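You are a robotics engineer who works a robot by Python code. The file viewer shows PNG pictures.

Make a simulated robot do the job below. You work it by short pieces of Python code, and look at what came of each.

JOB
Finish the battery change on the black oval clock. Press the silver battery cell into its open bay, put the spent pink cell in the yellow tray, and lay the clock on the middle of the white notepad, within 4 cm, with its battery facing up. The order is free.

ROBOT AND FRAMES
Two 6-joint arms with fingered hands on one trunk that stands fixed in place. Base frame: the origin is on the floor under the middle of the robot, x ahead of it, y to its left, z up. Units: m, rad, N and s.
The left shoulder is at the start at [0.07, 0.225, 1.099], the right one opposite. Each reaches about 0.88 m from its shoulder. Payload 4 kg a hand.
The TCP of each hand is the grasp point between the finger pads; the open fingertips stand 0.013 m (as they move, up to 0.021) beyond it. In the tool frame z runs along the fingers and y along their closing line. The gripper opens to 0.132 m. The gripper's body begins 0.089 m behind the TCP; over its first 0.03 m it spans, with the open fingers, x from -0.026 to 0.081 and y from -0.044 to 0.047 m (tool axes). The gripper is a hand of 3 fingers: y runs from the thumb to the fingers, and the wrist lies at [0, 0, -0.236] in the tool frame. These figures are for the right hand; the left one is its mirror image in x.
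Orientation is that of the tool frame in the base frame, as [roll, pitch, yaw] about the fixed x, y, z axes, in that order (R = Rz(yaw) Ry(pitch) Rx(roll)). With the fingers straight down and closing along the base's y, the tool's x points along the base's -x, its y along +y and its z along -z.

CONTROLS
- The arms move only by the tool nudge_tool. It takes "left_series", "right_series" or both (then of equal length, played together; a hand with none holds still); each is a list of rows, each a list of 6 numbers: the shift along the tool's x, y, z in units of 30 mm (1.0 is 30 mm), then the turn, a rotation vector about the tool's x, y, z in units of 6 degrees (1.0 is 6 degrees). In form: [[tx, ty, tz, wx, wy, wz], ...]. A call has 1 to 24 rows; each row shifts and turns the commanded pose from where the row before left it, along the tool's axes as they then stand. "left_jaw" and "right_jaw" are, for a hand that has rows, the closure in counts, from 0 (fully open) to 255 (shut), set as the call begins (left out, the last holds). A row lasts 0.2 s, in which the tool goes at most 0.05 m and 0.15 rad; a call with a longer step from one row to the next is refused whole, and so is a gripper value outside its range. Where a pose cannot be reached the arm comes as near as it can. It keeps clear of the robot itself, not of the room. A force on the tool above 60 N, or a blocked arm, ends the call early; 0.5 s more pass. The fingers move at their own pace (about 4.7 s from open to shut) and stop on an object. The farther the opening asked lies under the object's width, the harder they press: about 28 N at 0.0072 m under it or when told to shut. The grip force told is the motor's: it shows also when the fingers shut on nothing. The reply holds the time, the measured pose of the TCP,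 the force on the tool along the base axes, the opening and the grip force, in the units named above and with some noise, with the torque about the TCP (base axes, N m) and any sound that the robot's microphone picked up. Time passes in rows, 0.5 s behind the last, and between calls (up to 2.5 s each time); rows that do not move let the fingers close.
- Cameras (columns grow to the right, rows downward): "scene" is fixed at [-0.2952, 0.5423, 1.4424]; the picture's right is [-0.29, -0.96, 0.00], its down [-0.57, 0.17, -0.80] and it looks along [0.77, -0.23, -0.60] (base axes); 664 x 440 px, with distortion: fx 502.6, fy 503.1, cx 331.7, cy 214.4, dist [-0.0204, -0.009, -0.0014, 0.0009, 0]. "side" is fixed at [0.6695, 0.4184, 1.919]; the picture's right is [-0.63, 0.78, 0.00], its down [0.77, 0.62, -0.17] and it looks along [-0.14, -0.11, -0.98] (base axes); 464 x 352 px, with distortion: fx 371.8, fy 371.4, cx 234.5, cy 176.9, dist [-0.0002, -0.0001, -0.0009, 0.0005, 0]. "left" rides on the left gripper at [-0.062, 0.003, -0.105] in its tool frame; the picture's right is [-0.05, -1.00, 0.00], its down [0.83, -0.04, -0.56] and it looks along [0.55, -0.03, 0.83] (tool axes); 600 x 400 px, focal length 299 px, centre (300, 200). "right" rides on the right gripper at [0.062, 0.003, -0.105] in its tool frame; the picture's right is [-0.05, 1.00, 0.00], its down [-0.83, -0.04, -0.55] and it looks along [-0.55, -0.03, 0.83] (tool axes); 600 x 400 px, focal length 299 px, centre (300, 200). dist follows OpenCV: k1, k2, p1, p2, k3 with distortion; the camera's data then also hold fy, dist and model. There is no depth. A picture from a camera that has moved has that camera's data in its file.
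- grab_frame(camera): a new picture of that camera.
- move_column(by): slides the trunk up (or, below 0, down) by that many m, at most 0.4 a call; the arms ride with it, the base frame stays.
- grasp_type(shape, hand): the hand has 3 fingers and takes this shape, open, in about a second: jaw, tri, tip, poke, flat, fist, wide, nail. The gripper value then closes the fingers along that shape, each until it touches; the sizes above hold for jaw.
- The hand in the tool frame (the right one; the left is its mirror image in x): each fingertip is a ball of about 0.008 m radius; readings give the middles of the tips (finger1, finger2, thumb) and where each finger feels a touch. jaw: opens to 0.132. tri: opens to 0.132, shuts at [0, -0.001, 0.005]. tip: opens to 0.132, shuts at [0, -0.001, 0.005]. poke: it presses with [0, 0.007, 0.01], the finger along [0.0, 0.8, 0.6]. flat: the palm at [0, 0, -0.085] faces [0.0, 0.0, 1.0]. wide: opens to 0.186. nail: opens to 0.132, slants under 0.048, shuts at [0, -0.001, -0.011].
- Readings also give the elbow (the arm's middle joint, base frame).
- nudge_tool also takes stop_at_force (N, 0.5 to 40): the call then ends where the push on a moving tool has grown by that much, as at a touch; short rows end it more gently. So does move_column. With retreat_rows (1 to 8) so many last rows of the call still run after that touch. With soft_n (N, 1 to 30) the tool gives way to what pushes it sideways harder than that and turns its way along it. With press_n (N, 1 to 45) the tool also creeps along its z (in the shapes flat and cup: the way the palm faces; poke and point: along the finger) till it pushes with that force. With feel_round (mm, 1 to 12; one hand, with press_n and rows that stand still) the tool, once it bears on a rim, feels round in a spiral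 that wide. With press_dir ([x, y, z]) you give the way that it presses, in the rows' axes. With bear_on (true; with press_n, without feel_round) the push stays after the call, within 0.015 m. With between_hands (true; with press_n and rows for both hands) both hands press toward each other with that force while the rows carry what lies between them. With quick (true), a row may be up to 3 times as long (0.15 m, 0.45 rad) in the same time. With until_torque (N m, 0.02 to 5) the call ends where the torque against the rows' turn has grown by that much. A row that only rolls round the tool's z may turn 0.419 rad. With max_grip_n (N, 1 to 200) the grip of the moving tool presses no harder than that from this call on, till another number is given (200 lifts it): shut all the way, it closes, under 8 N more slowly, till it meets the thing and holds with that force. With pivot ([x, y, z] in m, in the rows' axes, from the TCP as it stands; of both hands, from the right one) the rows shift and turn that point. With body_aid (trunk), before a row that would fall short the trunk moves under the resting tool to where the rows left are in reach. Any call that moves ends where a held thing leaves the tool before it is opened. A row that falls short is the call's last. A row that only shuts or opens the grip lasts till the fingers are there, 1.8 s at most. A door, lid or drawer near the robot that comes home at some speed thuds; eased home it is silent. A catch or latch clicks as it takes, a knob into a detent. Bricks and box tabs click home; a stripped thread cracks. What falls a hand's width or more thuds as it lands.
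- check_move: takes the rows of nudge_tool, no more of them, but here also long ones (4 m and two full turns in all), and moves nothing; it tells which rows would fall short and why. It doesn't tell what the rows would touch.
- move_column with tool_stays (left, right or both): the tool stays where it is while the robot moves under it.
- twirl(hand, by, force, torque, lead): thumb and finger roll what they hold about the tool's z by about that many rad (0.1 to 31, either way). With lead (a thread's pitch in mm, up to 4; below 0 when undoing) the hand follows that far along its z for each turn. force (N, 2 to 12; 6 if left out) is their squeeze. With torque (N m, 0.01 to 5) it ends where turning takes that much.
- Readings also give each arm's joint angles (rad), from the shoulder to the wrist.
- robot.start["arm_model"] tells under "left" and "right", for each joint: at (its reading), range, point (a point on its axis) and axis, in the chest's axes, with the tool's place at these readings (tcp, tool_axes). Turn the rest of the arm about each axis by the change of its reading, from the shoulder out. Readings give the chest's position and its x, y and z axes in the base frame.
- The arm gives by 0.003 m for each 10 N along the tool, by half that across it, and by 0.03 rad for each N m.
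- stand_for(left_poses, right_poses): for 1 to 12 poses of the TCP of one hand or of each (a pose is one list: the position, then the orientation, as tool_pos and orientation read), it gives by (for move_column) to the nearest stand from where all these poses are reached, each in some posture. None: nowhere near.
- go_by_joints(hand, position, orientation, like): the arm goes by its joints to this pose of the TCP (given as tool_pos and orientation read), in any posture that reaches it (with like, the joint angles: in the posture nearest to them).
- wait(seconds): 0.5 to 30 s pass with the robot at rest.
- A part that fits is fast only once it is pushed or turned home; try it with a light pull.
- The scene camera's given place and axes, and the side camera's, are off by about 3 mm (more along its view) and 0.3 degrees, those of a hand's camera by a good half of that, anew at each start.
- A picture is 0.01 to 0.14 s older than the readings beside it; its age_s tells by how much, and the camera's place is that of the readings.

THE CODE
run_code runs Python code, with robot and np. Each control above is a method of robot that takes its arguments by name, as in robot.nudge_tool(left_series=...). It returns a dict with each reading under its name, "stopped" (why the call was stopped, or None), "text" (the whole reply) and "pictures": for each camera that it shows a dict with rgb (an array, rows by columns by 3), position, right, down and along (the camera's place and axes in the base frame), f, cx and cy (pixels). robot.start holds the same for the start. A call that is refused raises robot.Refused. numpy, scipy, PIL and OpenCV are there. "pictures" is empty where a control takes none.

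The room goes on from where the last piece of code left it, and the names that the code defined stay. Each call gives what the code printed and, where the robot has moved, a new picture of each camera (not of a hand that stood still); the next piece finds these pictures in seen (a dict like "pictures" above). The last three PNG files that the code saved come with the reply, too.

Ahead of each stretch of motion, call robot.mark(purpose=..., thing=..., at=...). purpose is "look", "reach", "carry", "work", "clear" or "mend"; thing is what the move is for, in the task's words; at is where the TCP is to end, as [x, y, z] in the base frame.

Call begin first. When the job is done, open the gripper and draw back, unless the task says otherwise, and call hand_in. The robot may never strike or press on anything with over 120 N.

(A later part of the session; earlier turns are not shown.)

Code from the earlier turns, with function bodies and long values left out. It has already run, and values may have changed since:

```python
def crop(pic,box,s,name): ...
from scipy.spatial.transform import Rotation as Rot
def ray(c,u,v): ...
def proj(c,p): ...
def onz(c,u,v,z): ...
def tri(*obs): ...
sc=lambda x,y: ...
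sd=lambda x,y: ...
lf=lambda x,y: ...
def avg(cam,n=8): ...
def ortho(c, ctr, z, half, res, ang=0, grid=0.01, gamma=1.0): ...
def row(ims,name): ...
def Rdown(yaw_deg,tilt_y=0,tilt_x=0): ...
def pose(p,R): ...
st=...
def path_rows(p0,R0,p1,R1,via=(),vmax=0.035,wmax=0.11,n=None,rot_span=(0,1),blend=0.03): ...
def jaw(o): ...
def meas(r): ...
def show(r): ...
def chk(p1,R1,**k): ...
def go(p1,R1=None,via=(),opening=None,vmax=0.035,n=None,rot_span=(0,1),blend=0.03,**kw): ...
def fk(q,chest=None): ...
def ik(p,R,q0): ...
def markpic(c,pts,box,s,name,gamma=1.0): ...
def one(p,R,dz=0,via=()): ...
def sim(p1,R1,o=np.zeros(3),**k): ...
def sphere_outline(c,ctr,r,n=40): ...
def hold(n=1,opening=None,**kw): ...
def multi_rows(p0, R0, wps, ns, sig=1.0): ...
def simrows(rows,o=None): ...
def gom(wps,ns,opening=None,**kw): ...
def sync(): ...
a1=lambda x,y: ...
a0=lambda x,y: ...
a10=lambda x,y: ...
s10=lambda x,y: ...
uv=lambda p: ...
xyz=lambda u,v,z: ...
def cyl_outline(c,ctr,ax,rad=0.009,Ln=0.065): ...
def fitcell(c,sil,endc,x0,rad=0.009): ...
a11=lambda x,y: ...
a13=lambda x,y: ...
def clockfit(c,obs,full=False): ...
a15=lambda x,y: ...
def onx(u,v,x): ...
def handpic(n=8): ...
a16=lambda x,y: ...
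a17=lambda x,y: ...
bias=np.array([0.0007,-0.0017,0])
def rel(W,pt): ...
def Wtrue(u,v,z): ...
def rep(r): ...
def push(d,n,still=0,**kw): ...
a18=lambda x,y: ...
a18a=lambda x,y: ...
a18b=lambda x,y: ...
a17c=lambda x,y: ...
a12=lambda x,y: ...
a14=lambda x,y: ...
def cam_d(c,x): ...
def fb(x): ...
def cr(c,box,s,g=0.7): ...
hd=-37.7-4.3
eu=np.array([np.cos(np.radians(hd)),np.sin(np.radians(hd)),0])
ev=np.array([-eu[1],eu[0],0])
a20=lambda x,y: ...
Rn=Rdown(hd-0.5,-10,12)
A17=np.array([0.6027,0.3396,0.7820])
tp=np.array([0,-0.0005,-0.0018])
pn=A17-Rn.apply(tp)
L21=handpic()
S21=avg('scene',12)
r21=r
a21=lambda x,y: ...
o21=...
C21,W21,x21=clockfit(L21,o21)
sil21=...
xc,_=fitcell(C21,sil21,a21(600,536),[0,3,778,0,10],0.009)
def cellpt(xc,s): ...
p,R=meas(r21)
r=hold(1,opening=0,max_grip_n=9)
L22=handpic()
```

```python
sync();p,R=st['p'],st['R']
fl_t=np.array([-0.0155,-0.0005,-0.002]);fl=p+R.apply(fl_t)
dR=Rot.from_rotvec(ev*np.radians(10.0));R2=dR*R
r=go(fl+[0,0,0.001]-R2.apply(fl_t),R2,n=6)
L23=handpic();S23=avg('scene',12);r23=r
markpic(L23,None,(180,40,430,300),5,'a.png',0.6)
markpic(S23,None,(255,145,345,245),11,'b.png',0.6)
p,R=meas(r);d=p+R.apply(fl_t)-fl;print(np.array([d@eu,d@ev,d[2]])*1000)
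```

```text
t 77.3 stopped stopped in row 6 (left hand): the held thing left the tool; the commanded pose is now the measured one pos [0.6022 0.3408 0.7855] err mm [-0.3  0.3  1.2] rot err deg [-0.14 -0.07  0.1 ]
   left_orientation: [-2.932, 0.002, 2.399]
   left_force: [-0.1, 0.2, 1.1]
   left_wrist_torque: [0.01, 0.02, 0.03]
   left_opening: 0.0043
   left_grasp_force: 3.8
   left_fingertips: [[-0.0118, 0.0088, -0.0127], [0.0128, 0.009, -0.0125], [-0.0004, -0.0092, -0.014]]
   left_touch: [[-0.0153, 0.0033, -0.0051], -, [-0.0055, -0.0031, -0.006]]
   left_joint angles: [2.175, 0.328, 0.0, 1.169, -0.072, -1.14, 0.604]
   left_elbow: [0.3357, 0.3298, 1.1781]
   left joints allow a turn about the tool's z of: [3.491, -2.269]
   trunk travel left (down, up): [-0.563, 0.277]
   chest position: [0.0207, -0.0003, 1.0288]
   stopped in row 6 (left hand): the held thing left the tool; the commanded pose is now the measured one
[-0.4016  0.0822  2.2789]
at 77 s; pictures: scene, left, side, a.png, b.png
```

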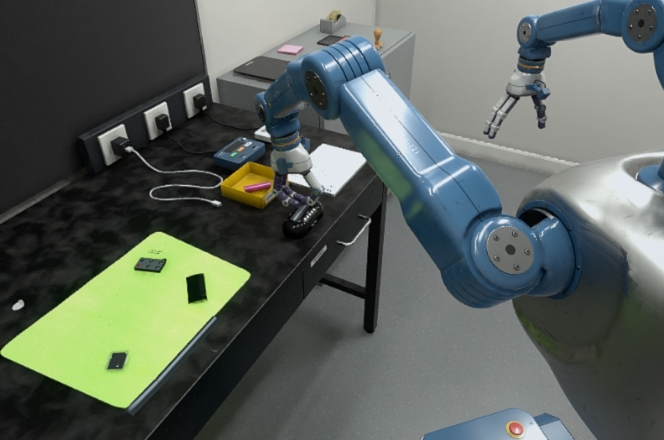

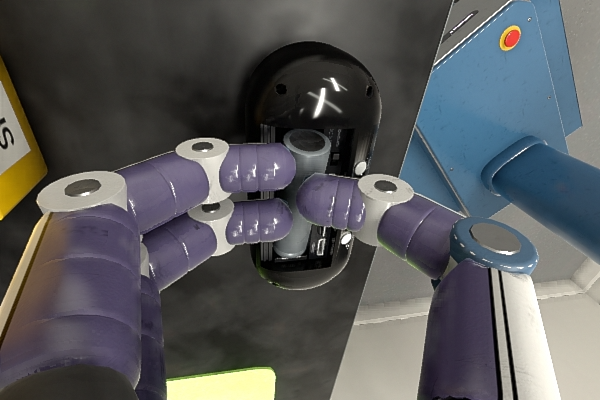

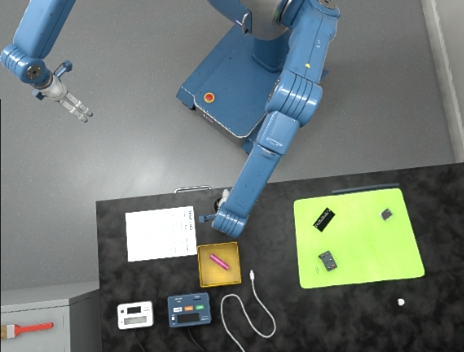

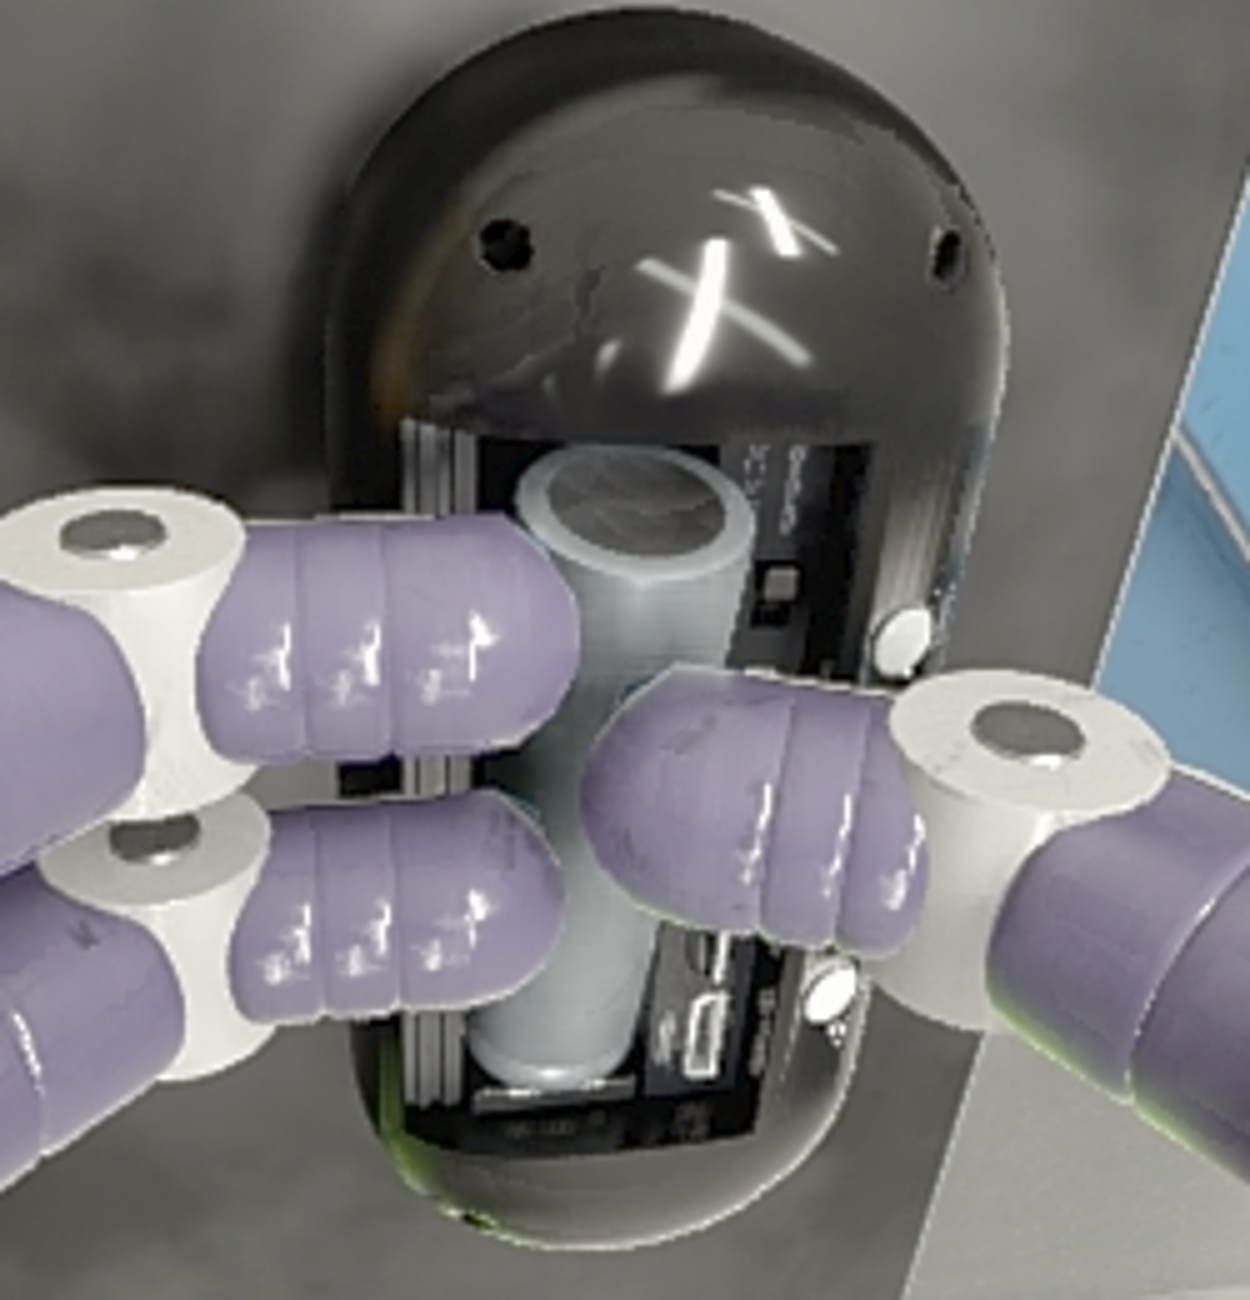

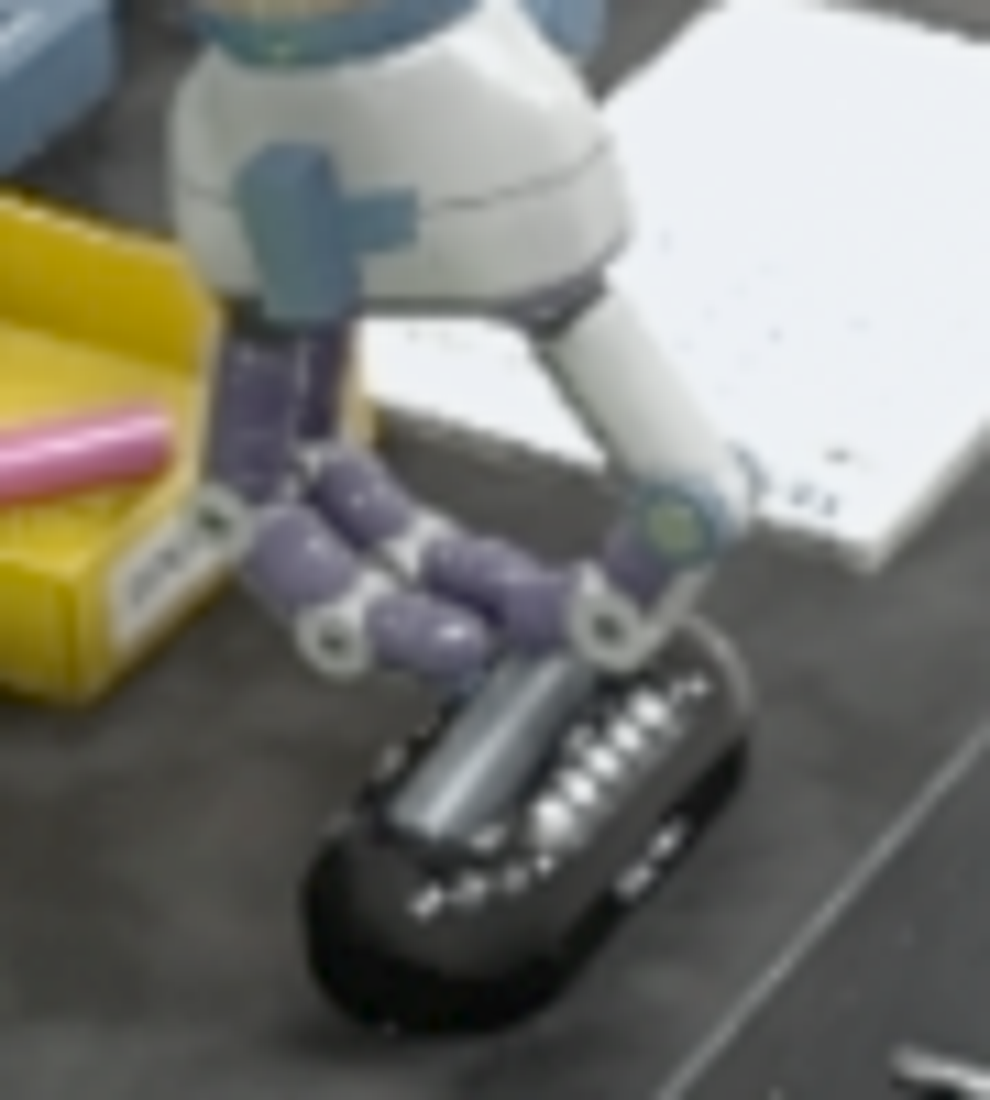

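```python
a23=lambda x,y:(L23,180+x/5-.5,40+y/5-.5)
o23={'b1':a23(903,642),'b5':a23(831,994),'usb2':a23(706,1035),'sw':a23(773,594),'scrL':a23(507,245),'scrR':a23(947,256),'corner':a23(754,1132),'ledgeEnd':a23(640,1100),'outL':a23(406,1106)}
C23,W23,x23=clockfit(L23,o23)
sil23=[a23(*q) for q in [(516,497),(470,1030),(488,1070),(545,1088),(605,1074),(633,1030),(655,930),(730,650),(755,520),(635,444)]]
xc,_=fitcell(C23,sil23,a23(638,505),[0,3,778,0,10],0.009);print(xc,_)
A17b=W23(17.7,2.5,783)+meas(r23)[1].apply(bias);print(A17b,W21(17.7,2.5,783)+meas(r21)[1].apply(bias))
```

```text
clock du,dv,yaw,dz,roll,pitch [  3.45 -19.98  -6.05  -0.4 ] res 1.12
[  0.55   2.6  778.49  -0.5   12.81  64.65] 0.86
[0.6016 0.3367 0.783 ] [0.6031 0.3394 0.783 ]
at 77 s; pictures: none, as the robot has not moved
```

```python
hd=-43.75
eu=np.array([np.cos(np.radians(hd)),np.sin(np.radians(hd)),0]);ev=np.array([-eu[1],eu[0],0])
Rn=Rdown(hd-0.5,-10.5,7.5)
A17=np.array([A17b[0],A17b[1],0.7827]);tp=np.array([0,-0.0005,-0.0038]);pn=A17-Rn.apply(tp);print(pn)
robot.mark(purpose='mend',thing='silver battery cell',at=list(map(float,pn)))
sync()
r=go(pn+[0,0,0.005],Rn,n=4,opening=0.0175);sync()
r=go(pn-[0,0,0.0005],Rn,n=4,stop_at_force=3)
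L24=handpic();S24=avg('scene',12);r24=r
markpic(L24,None,(180,40,430,300),5,'a.png',0.6)
markpic(S24,None,(255,145,345,245),11,'b.png',0.6)
p,R=meas(r)
for t in r['left_fingertips']: print('tip',rel(W23,p+R.apply(np.array(t)-bias)))
print('cell in tool',R.inv().apply(A17-p)*1000)
```

```text
[0.6021 0.3362 0.7789]
t 78.6 stopped None pos [0.6035 0.3364 0.7856] err mm [1.4 0.2 1.7] rot err deg [ 0.14 -0.2   0.09]
   left_orientation: [-3.015, 0.184, 2.37]
   left_force: [-0.3, 1.7, 3.8]
   left_wrist_torque: [-0.1, 0.01, 0.0]
   left_opening: 0.0182
   left_grasp_force: 0.1
   left_fingertips: [[-0.0112, 0.0159, -0.0113], [0.0116, 0.0167, -0.011], [-0.0004, -0.0188, -0.012]]
   left_touch: [-, -, [-0.006, -0.013, -0.0036]]
   left_joint angles: [2.299, 0.412, 0.0, 1.393, -0.052, -0.874, 0.504]
   left_elbow: [0.3096, 0.3536, 1.202]
   left joints allow a turn about the tool's z of: [3.491, -2.443]
   trunk travel left (down, up): [-0.563, 0.277]
   chest position: [0.0205, -0.0002, 1.0288]
t 79.8 stopped stopped in row 3 (left hand): the force on the tool changed by as much as was asked; the commanded pose now lies on the row's line, as far along as the tool got pos [0.6026 0.3352 0.7872] err mm [ 0.5 -1.   8.8] rot err deg [-0.3  -0.25 -0.37]
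   left_orientation: [-3.01, 0.19, 2.363]
   left_force: [-0.2, 0.9, 2.5]
   left_wrist_torque: [0.0, 0.0, -0.01]
   left_opening: 0.0176
   left_grasp_force: 0.0
   left_fingertips: [[-0.0112, 0.0159, -0.0113], [0.0116, 0.0167, -0.011], [0.0001, -0.0182, -0.0106]]
   left_touch: [-, -, [-0.0023, -0.0121, -0.0021]]
   left_joint angles: [2.302, 0.414, 0.0, 1.393, -0.047, -0.878, 0.496]
   left_elbow: [0.309, 0.352, 1.2009]
   left joints allow a turn about the tool's z of: [3.491, -2.443]
   trunk travel left (down, up): [-0.563, 0.277]
   chest position: [0.0205, -0.0002, 1.03]
   stopped in row 3 (left hand): the force on the tool changed by as much as was asked; the commanded pose now lies on the row's line, as far along as the tool got
tip [ 29.   19.3 798.6]
tip [  6.7  20.2 793.9]
tip [ 16.8 -14.5 800.2]
cell in tool [2.5496 0.8958 4.0092]
at 80 s; pictures: scene, left, side, a.png, b.png
```

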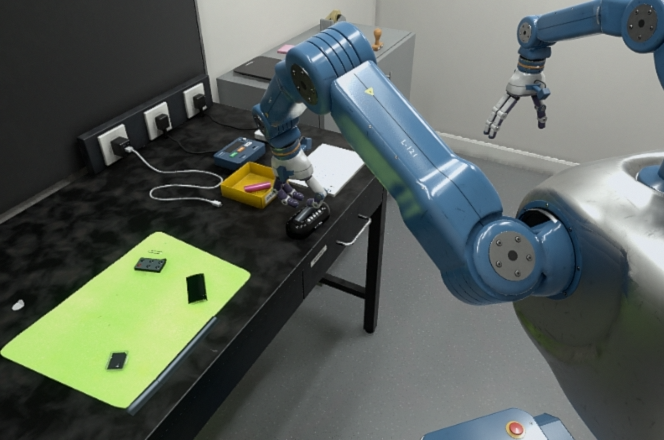

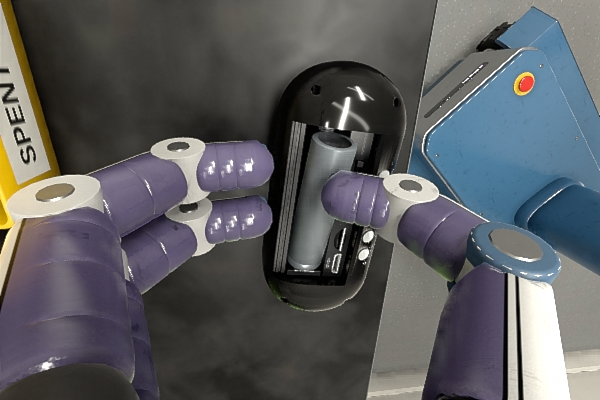

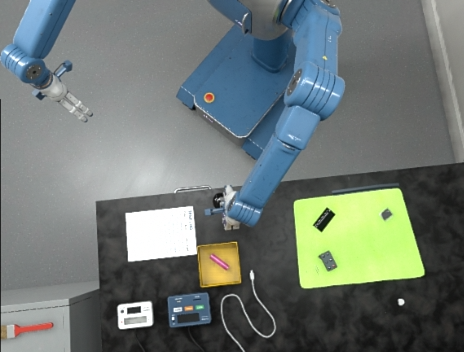

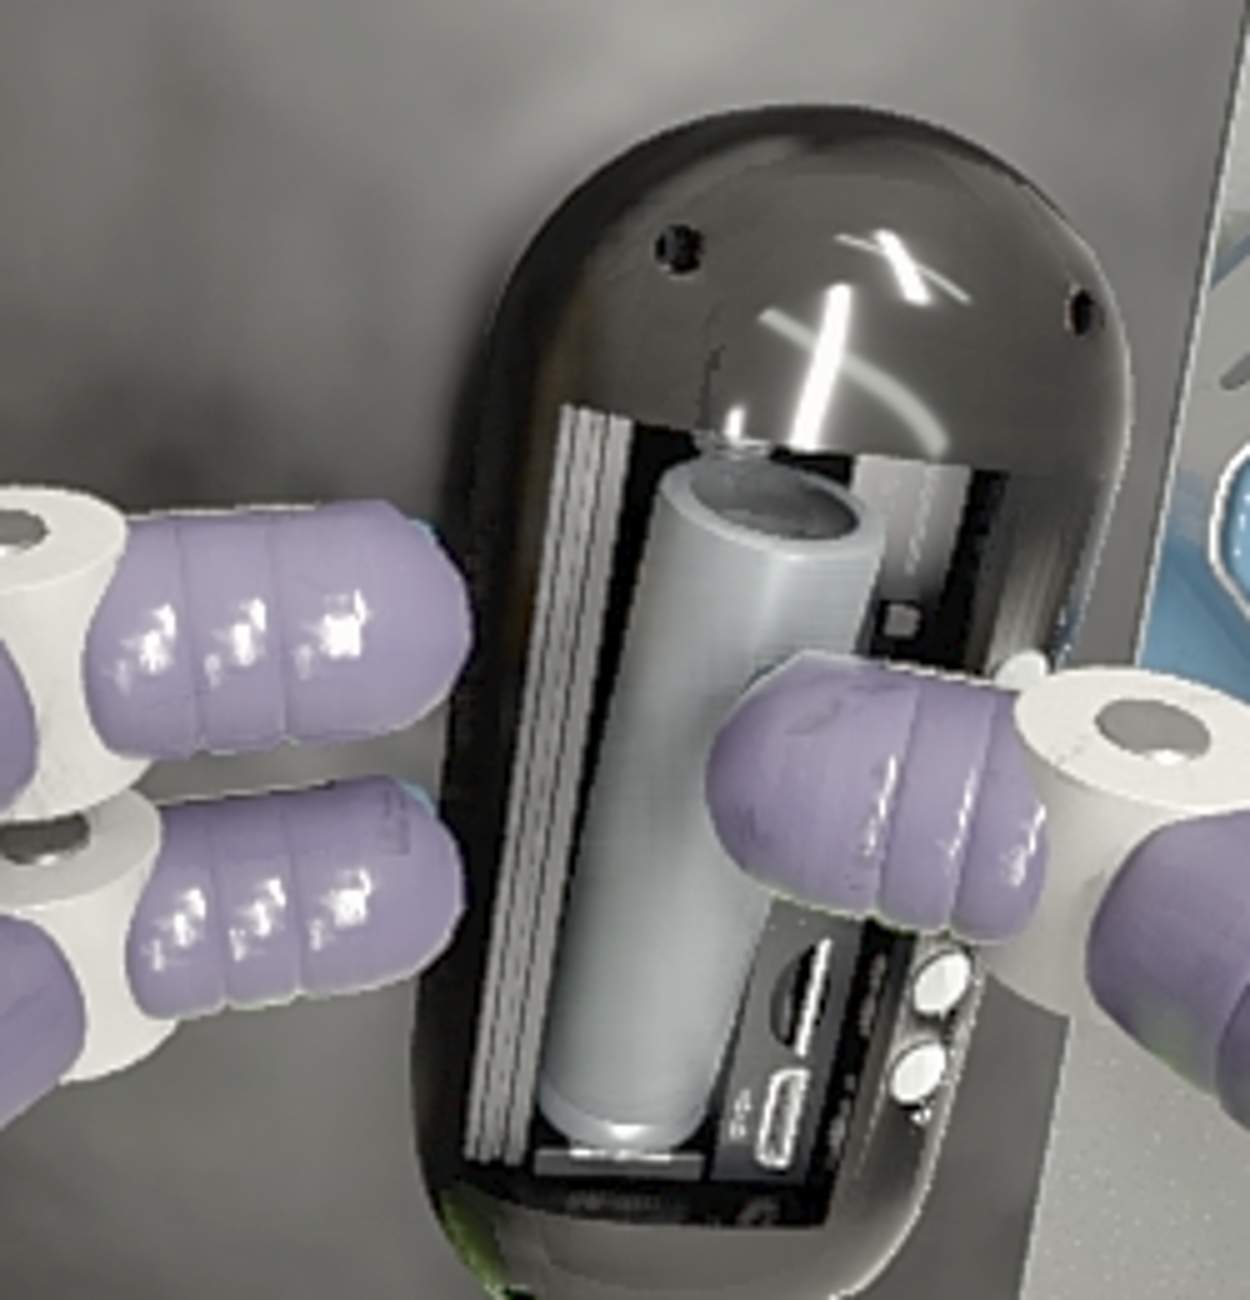

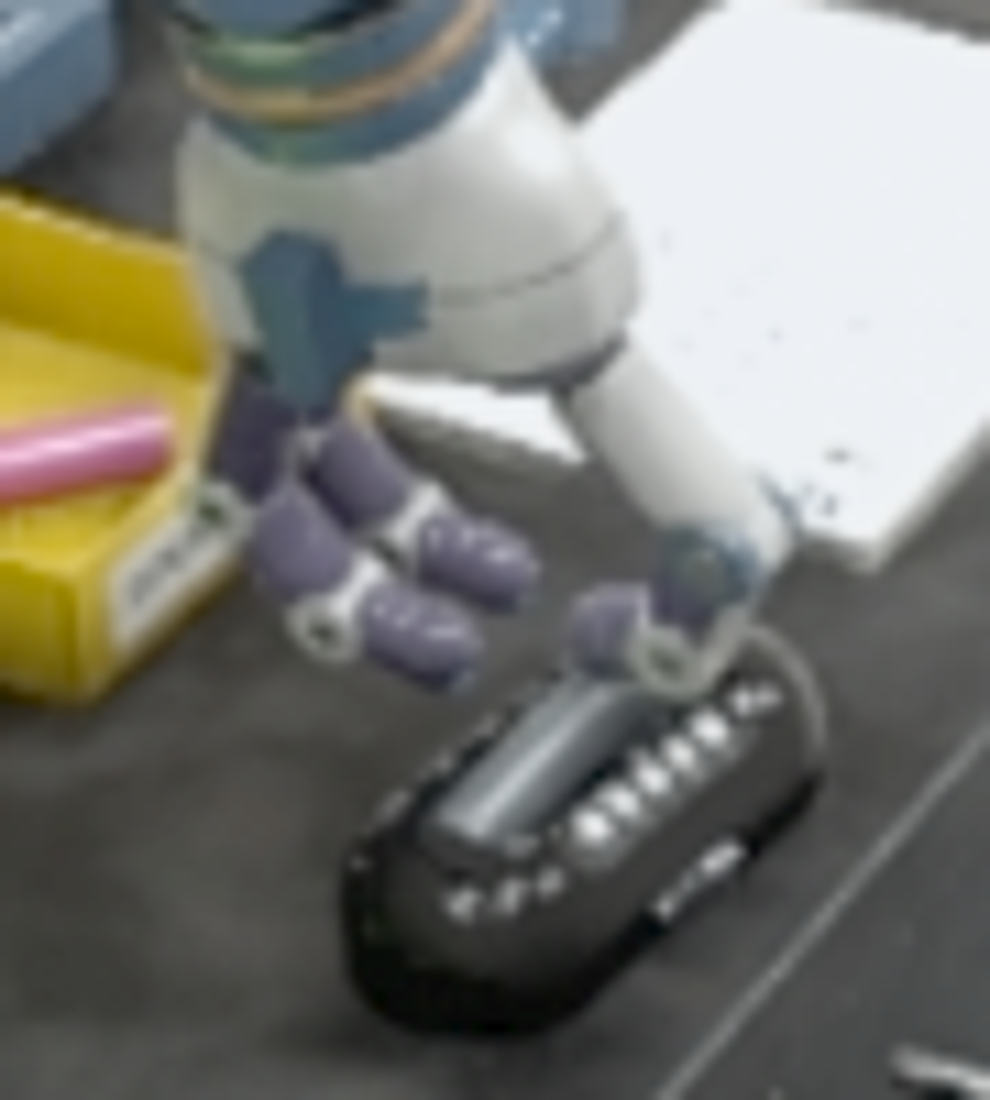

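```python
a24=lambda x,y:(L24,180+x/5-.5,40+y/5-.5)
o24={'b4':a24(943,983),'b5':a24(917,1071),'usb2':a24(783,1118),'scrL':a24(680,249),'scrR':a24(1083,311),'corner':a24(824,1227),'ledgeEnd':a24(708,1179),'outL':a24(467,1157)}
C24,W24,x24=clockfit(L24,o24)
sil24=[a24(*q) for q in [(660,487),(622,670),(575,900),(538,1085),(555,1128),(610,1149),(670,1142),(703,1105),(765,915),(858,640),(884,535),(760,456)]]
xc,_=fitcell(C24,sil24,a24(774,504),[0,3,778,0,10],0.009);print(xc,_)
p,R=meas(r24)
for t in r24['left_fingertips']: print('tip',rel(W24,p+R.apply(np.array(t)-bias)))
print('touch',rel(W24,p+R.apply(np.array([-0.0023, -0.0121, -0.0021])-bias)))
print('edge',[uv(onz(C24,u,v,0.7505)) for u,v in ((437,5),(408,170),(367,398))])
```

```text
clock du,dv,yaw,dz,roll,pitch [  4.55 -32.11 -13.69   0.49] res 0.97
[  0.51   2.82 778.45  -0.03  14.26  65.81] 1.12
tip [ 21.7  34.3 797.7]
tip [ -0.6  32.3 793. ]
tip [ 14.1  -0.8 799.3]
touch [ 17.6   4.6 790.7]
edge [array([ 92.4, -42.9, 750.5]), array([ 15. , -52.4, 750.5]), array([-174.5,  -74.7,  750.5])]
at 80 s; pictures: none, as the robot has not moved
```

```python
hd=-37.7+x24[2]
eu=np.array([np.cos(np.radians(hd)),np.sin(np.radians(hd)),0]);ev=np.array([-eu[1],eu[0],0])
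Rn=Rdown(hd-0.5,-10.5,7.5)
A17=W24(17.7,2.6,783)+R.apply(bias);A17[2]=0.7827;pn=A17-Rn.apply(tp);print(pn)
robot.mark(purpose='mend',thing='silver battery cell',at=list(map(float,pn)))
sync()
r=gom([(st['p']+[0,0,0.0055],st['R']),(np.r_[pn[:2],0.7915],Rn)],[2,2]);sync()
L25=handpic();r25=r
markpic(L25,None,(180,40,430,300),5,'a.png',0.6)
```

```text
[0.5944 0.3239 0.7789]
t 81.2 stopped None pos [0.5952 0.3254 0.7892] err mm [ 0.8  1.5 -2.3] rot err deg [0.13 0.51 0.23]
   left_orientation: [-3.005, 0.176, 2.241]
   left_force: [0.5, -0.5, 0.3]
   left_wrist_torque: [0.0, -0.03, -0.01]
   left_opening: 0.0174
   left_grasp_force: 0.1
   left_fingertips: [[-0.0112, 0.0159, -0.0113], [0.0116, 0.0167, -0.011], [0.0001, -0.0182, -0.0106]]
   left_joint angles: [2.307, 0.384, 0.0, 1.405, -0.045, -0.909, 0.4]
   left_elbow: [0.315, 0.3469, 1.2085]
   left joints allow a turn about the tool's z of: [3.316, -2.618]
   trunk travel left (down, up): [-0.563, 0.277]
   chest position: [0.0197, 0.0003, 1.0293]
at 81 s; pictures: scene, left, side, a.png
```

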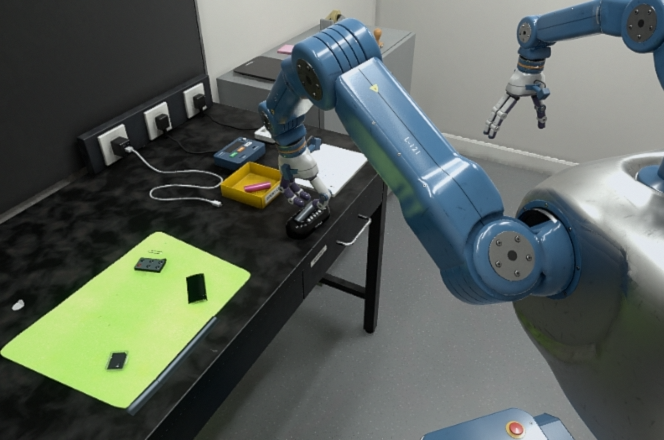

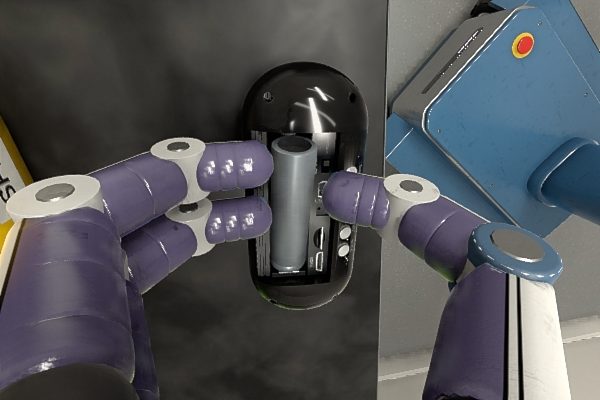

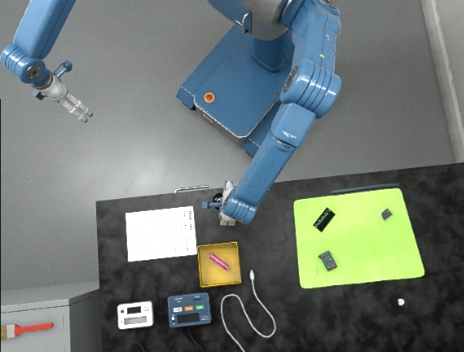

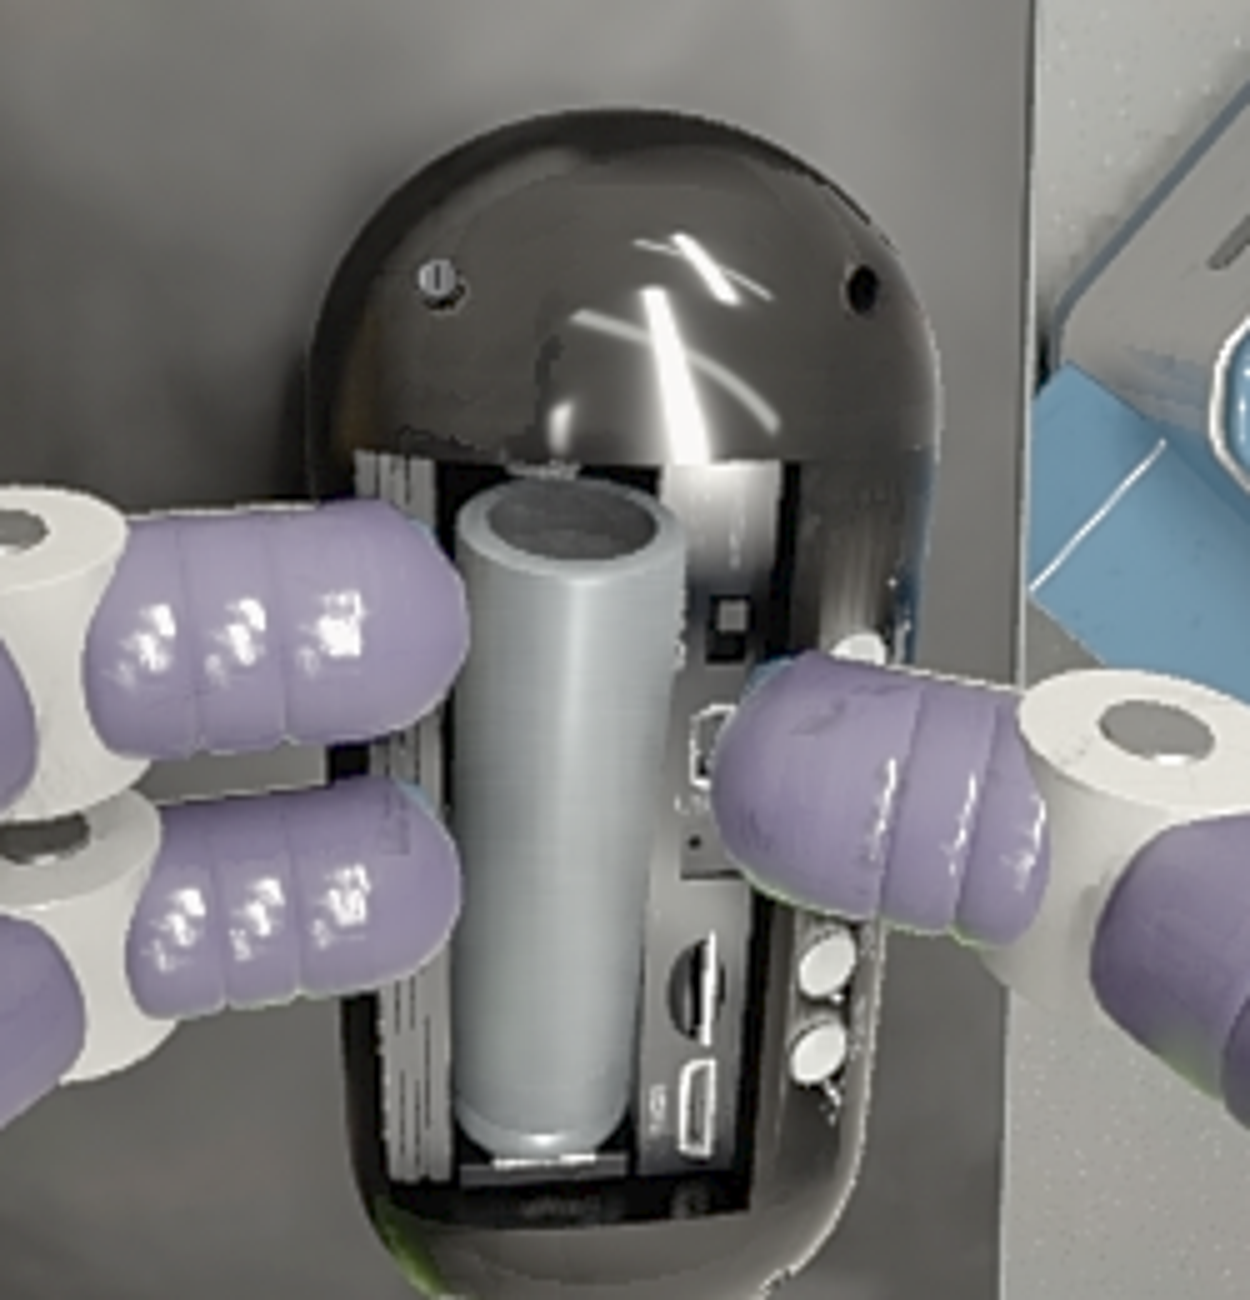

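```python
a25=lambda x,y:(L25,180+x/5-.5,40+y/5-.5)
o25={'b4':a25(826,964),'b5':a25(818,1051),'usb2':a25(698,1110),'sw':a25(728,629),'reset':a25(694,842),'scrL':a25(441,284),'scrR':a25(861,289),'corner':a25(748,1210),'ledgeEnd':a25(635,1177),'outL':a25(389,1180)}
C25,W25,x25=clockfit(L25,o25)
sil25=[a25(*q) for q in [(457,525),(455,750),(455,1000),(456,1100),(478,1140),(535,1157),(595,1146),(626,1105),(651,850),(684,545),(570,477)]]
xc,_=fitcell(C25,sil25,a25(571,521),[0,3,778,0,10],0.009);print(xc,_)
p,R=meas(r25)
A17=W25(17.7,2.6,783)+R.apply(bias);A17[2]=0.7827;pn=A17-Rn.apply(tp+[0,-0.0004,0]);print(pn,p)
sync()
r=go(pn-[0,0,0.0005],Rn,n=7,stop_at_force=3)
L26=handpic();S26=avg('scene',12);r26=r
markpic(L26,None,(180,40,430,300),5,'a.png',0.6)
markpic(S26,None,(255,145,345,245),11,'b.png',0.6)
p,R=meas(r)
for t in r['left_fingertips']: print('tip',rel(W25,p+R.apply(np.array(t)-bias)))
print('cell in tool',R.inv().apply(A17-p)*1000)
```

```text
clock du,dv,yaw,dz,roll,pitch [  4.63 -30.29 -13.63   0.33] res 0.8
[  0.68   2.66 778.25  -0.3   11.93  64.42] 0.34
[0.5958 0.3257 0.7789] [0.5952 0.3254 0.7892]
t 83.3 stopped stopped in row 7 (left hand): the force on the tool changed by as much as was asked; the commanded pose now lies on the row's line, as far along as the tool got pos [0.5945 0.3243 0.7801] err mm [-1.3 -1.4  1.7] rot err deg [ 0.29 -0.16  0.11]
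   left_orientation: [-3.016, 0.181, 2.237]
   left_force: [0.0, 0.0, 1.8]
   left_wrist_torque: [0.02, -0.01, -0.04]
   left_opening: 0.0173
   left_grasp_force: 0.1
   left_fingertips: [[-0.0112, 0.0159, -0.0113], [0.0124, 0.0159, -0.0108], [-0.0003, -0.0174, -0.0123]]
   left_touch: [-, [0.0157, 0.0167, -0.0041], -]
   left_joint angles: [2.295, 0.386, 0.0, 1.415, -0.044, -0.876, 0.391]
   left_elbow: [0.3141, 0.3455, 1.2031]
   left joints allow a turn about the tool's z of: [3.316, -2.618]
   trunk travel left (down, up): [-0.563, 0.277]
   chest position: [0.0194, 0.0002, 1.0293]
   stopped in row 7 (left hand): the force on the tool changed by as much as was asked; the commanded pose now lies on the row's line, as far along as the tool got
tip [ 28.1  18.2 790.8]
tip [  5.   18.2 786. ]
tip [ 16.4 -14.7 793.9]
cell in tool [ 0.5164  1.1841 -2.9089]
at 83 s; pictures: scene, left, side, a.png, b.png
```

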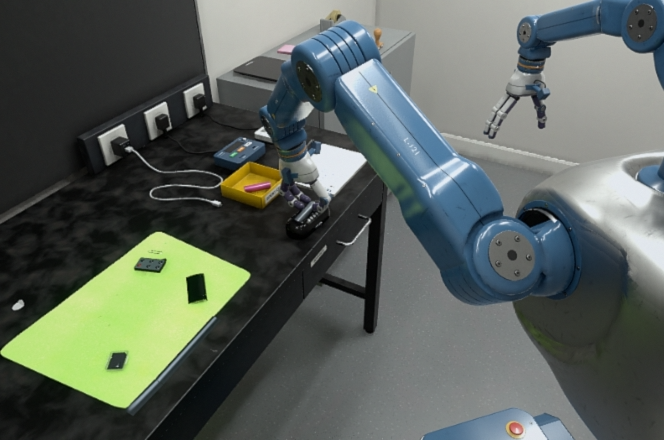

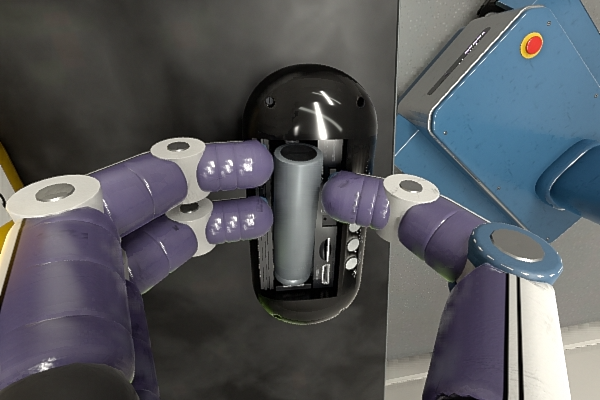

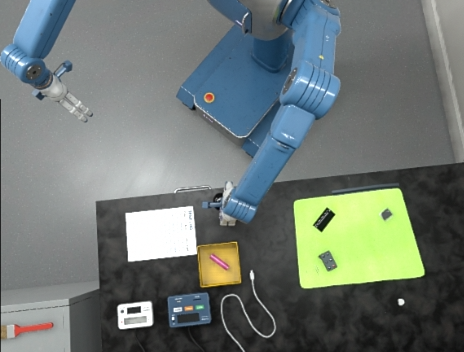

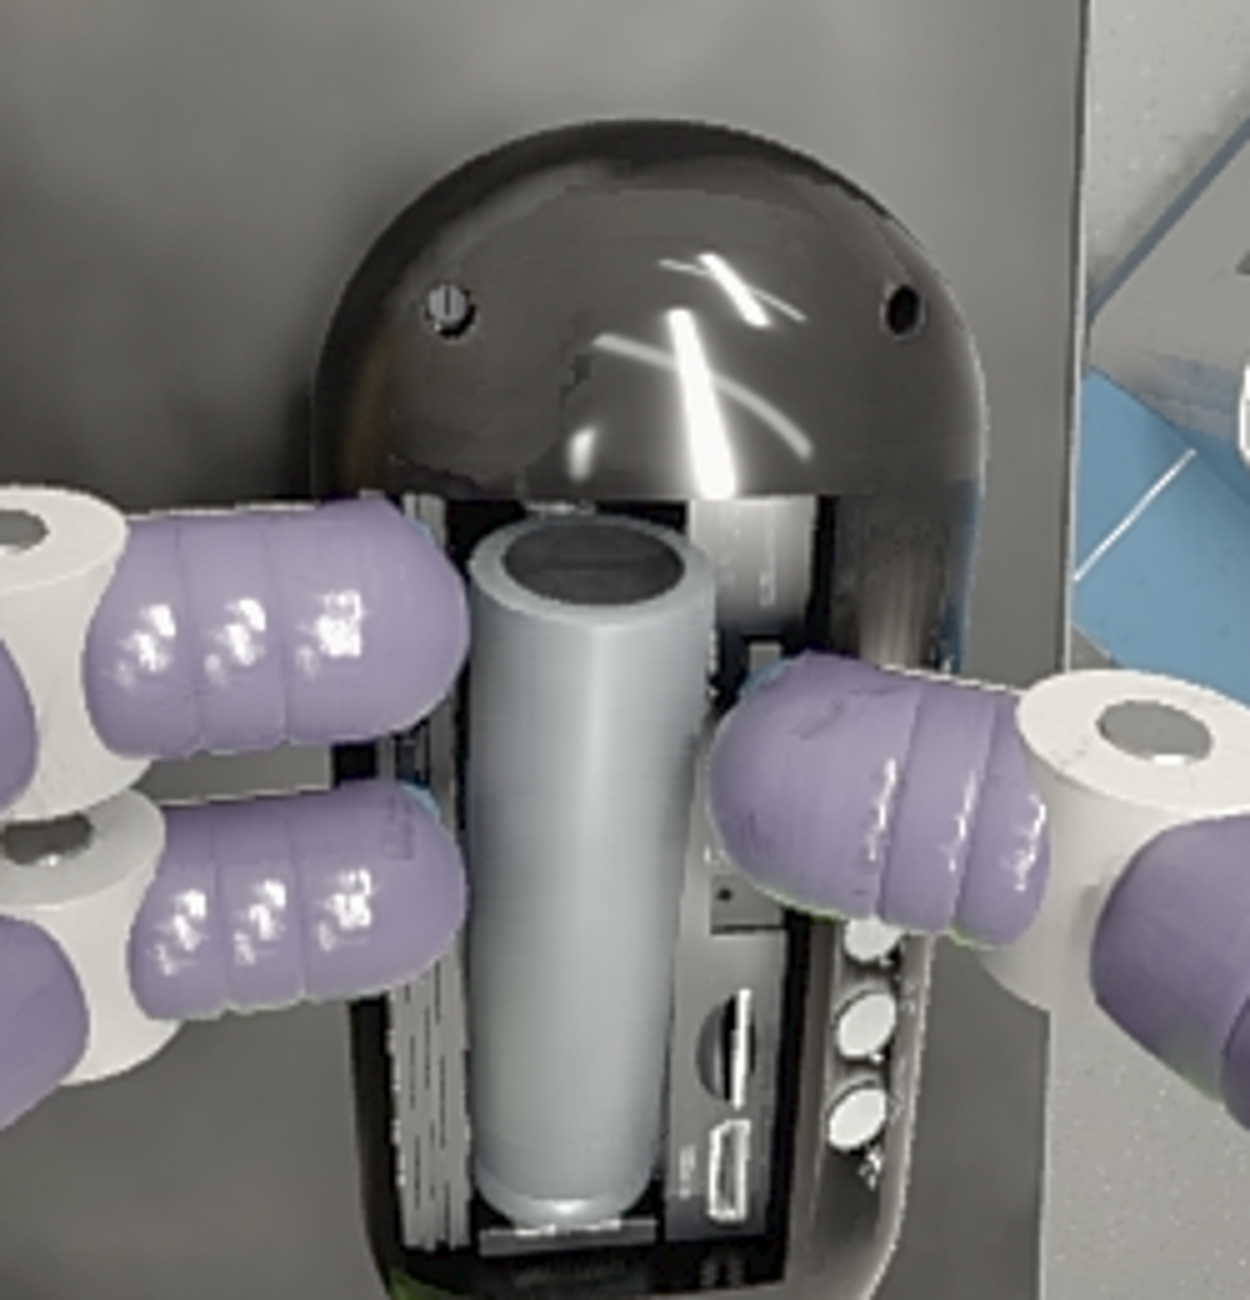

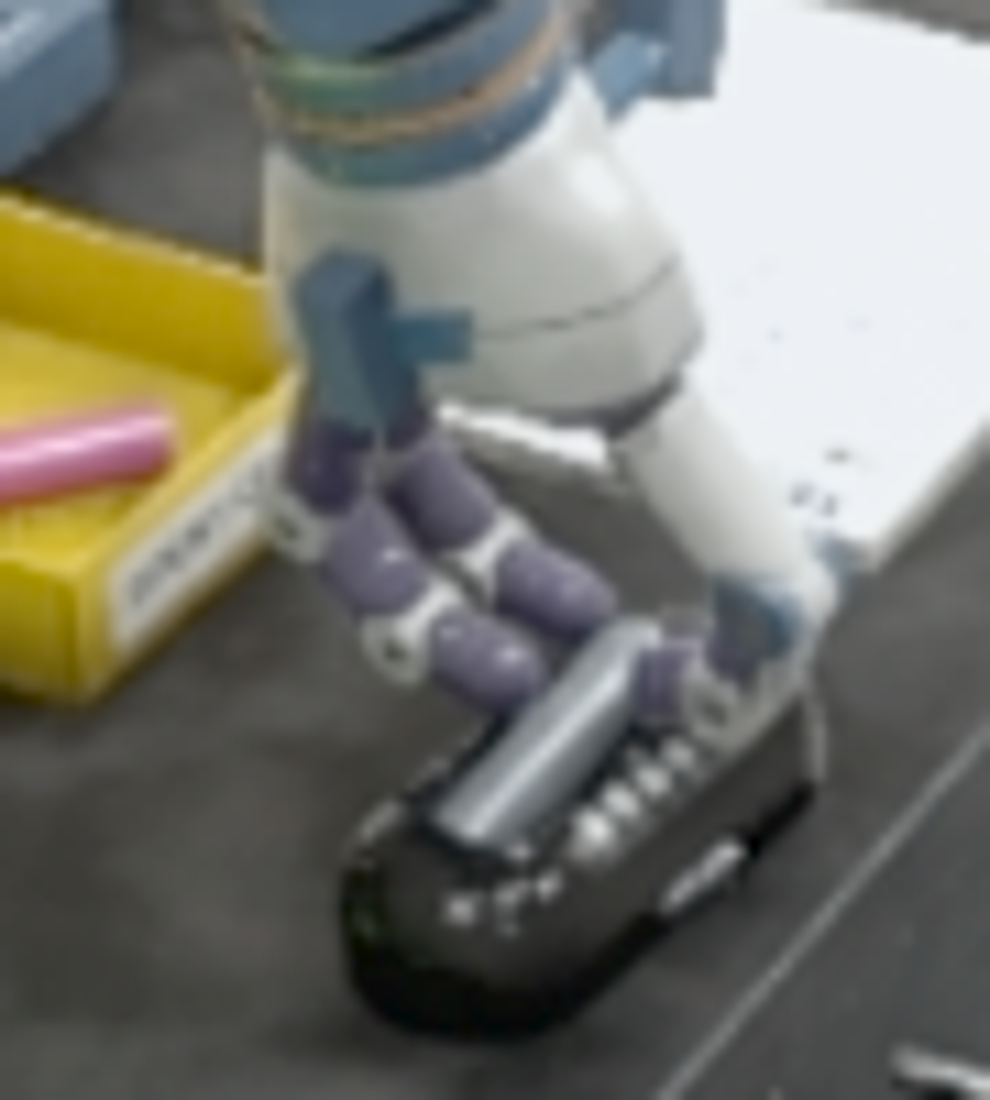

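```python
r=hold(1,opening=0,max_grip_n=14)
L27=handpic();r27=r
markpic(L27,None,(180,40,430,300),5,'a.png',0.6)
```

```text
t 84.4 stopped None pos [0.5943 0.3242 0.78  ] err mm [-0.2 -0.1 -0.1] rot err deg [ 0.22 -0.07  0.09]
   left_orientation: [-3.014, 0.181, 2.237]
   left_force: [0.1, -0.6, 1.2]
   left_mean force: [0.09, 0.08, 1.53]
   left_wrist_torque: [0.01, 0.01, 0.03]
   left_opening: 0.011
   left_grasp_force: 13.4
   left_fingertips: [[-0.0116, 0.0139, -0.0117], [0.0122, 0.0136, -0.0108], [-0.0001, -0.0165, -0.0125]]
   left_touch: [[-0.0106, 0.0084, -0.0031], [0.0099, 0.0088, -0.0038], [-0.0018, -0.0104, -0.0024]]
   left_joint angles: [2.295, 0.386, 0.0, 1.415, -0.044, -0.878, 0.391]
   left_elbow: [0.3141, 0.3455, 1.2031]
   left joints allow a turn about the tool's z of: [3.316, -2.618]
   trunk travel left (down, up): [-0.563, 0.277]
   chest position: [0.0194, 0.0002, 1.0293]
at 84 s; pictures: scene, left, side, a.png
```

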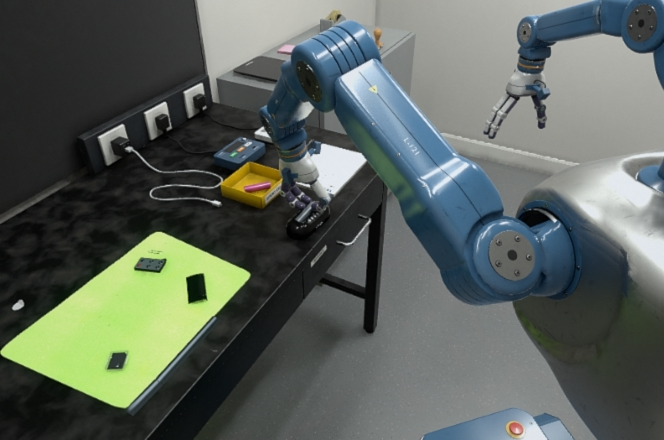

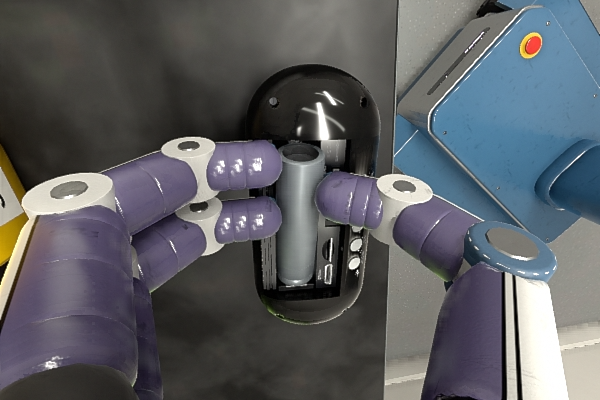

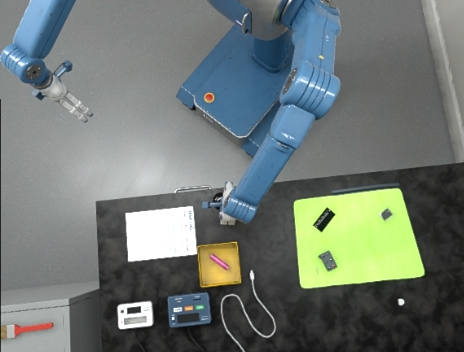

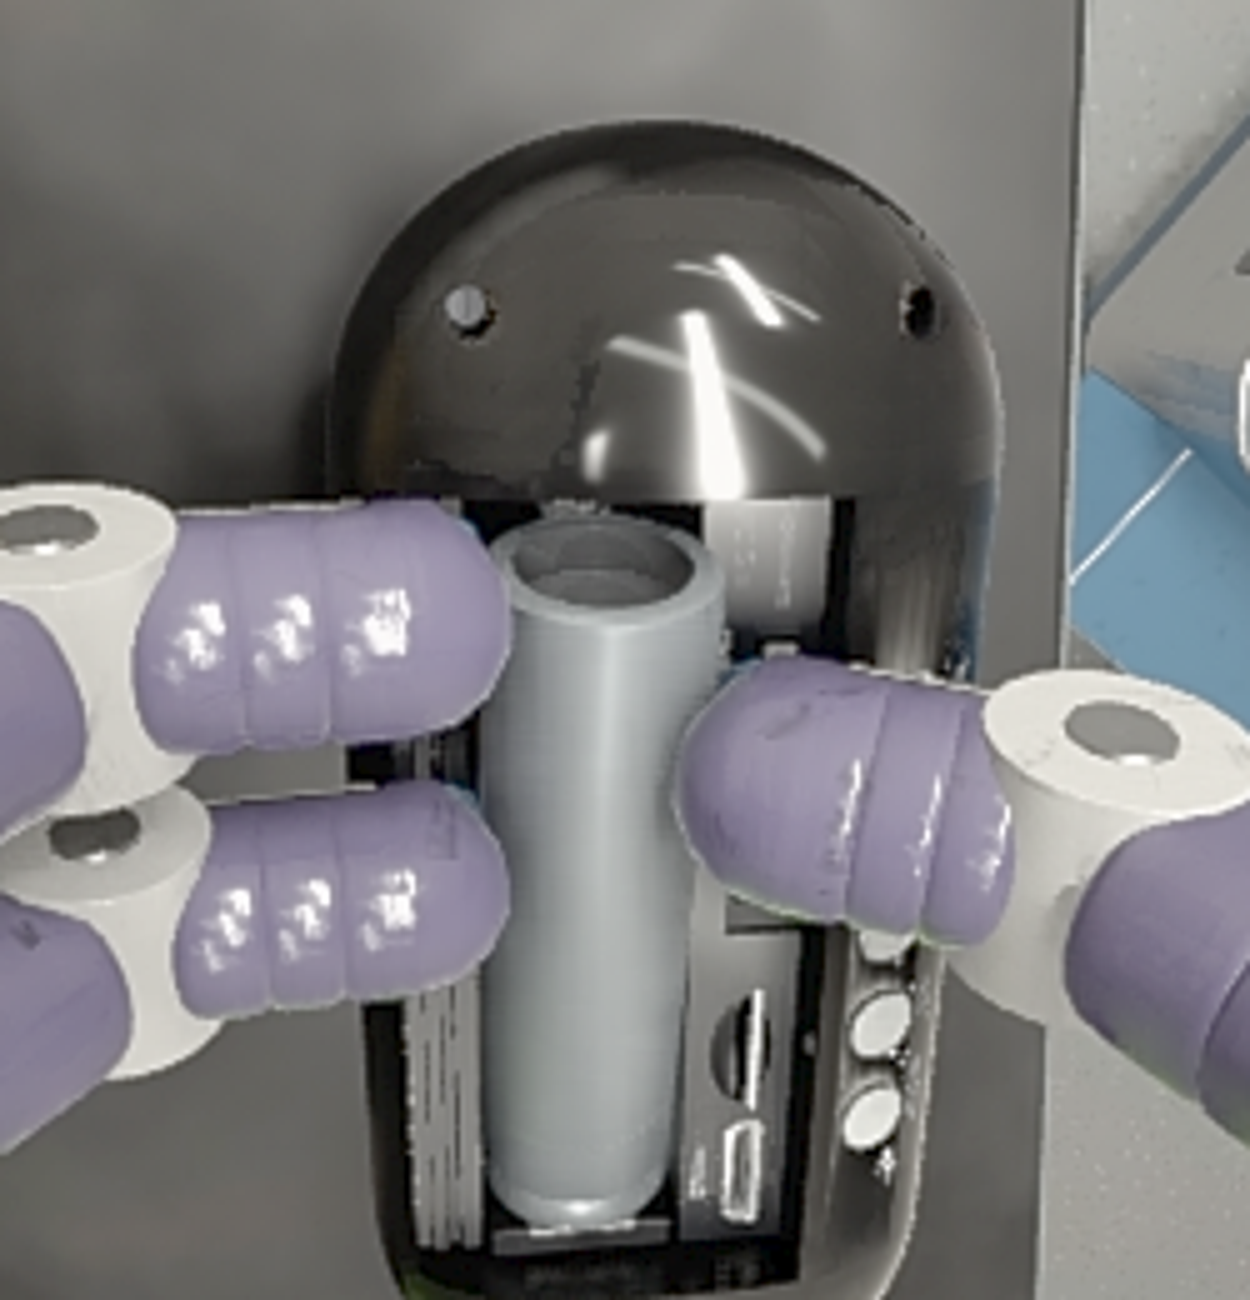

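```python
sync();p,R=st['p'],st['R']
fl_t=np.array([-0.0145,-0.001,-0.0033]);fl=p+R.apply(fl_t);Rgrip=R
R2=Rot.from_rotvec(ev*np.radians(4.0))*R
r=go(fl+[0,0,0.001]-R2.apply(fl_t),R2,n=4)
L28=handpic();S28=avg('scene',12);r28=r
markpic(L28,None,(180,40,430,300),5,'a.png',0.6)
markpic(S28,None,(255,145,345,245),11,'b.png',0.6)
p,R=meas(r);d=p+R.apply(fl_t)-fl;print(np.array([d@eu,d@ev,d[2]])*1000)
```

```text
t 85.6 stopped None pos [0.5937 0.324  0.7814] err mm [-0.4 -0.5 -0.6] rot err deg [-0.35 -0.1   0.15]
   left_orientation: [-3.011, 0.117, 2.24]
   left_force: [-0.4, -0.4, -0.8]
   left_wrist_torque: [-0.03, -0.04, 0.01]
   left_opening: 0.0104
   left_grasp_force: 14.0
   left_fingertips: [[-0.0116, 0.0139, -0.0117], [0.0122, 0.0136, -0.0108], [-0.0001, -0.0165, -0.0125]]
   left_touch: [[-0.0106, 0.0074, -0.0031], [0.0087, 0.0077, -0.0032], [-0.0039, -0.0103, -0.003]]
   left_joint angles: [2.279, 0.346, 0.0, 1.382, -0.077, -0.923, 0.447]
   left_elbow: [0.3207, 0.3349, 1.2027]
   left joints allow a turn about the tool's z of: [3.316, -2.443]
   trunk travel left (down, up): [-0.563, 0.277]
   chest position: [0.0198, 0.0003, 1.0293]
[ 0.1366 -0.5442  0.5164]
at 86 s; pictures: scene, left, side, a.png, b.png
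```

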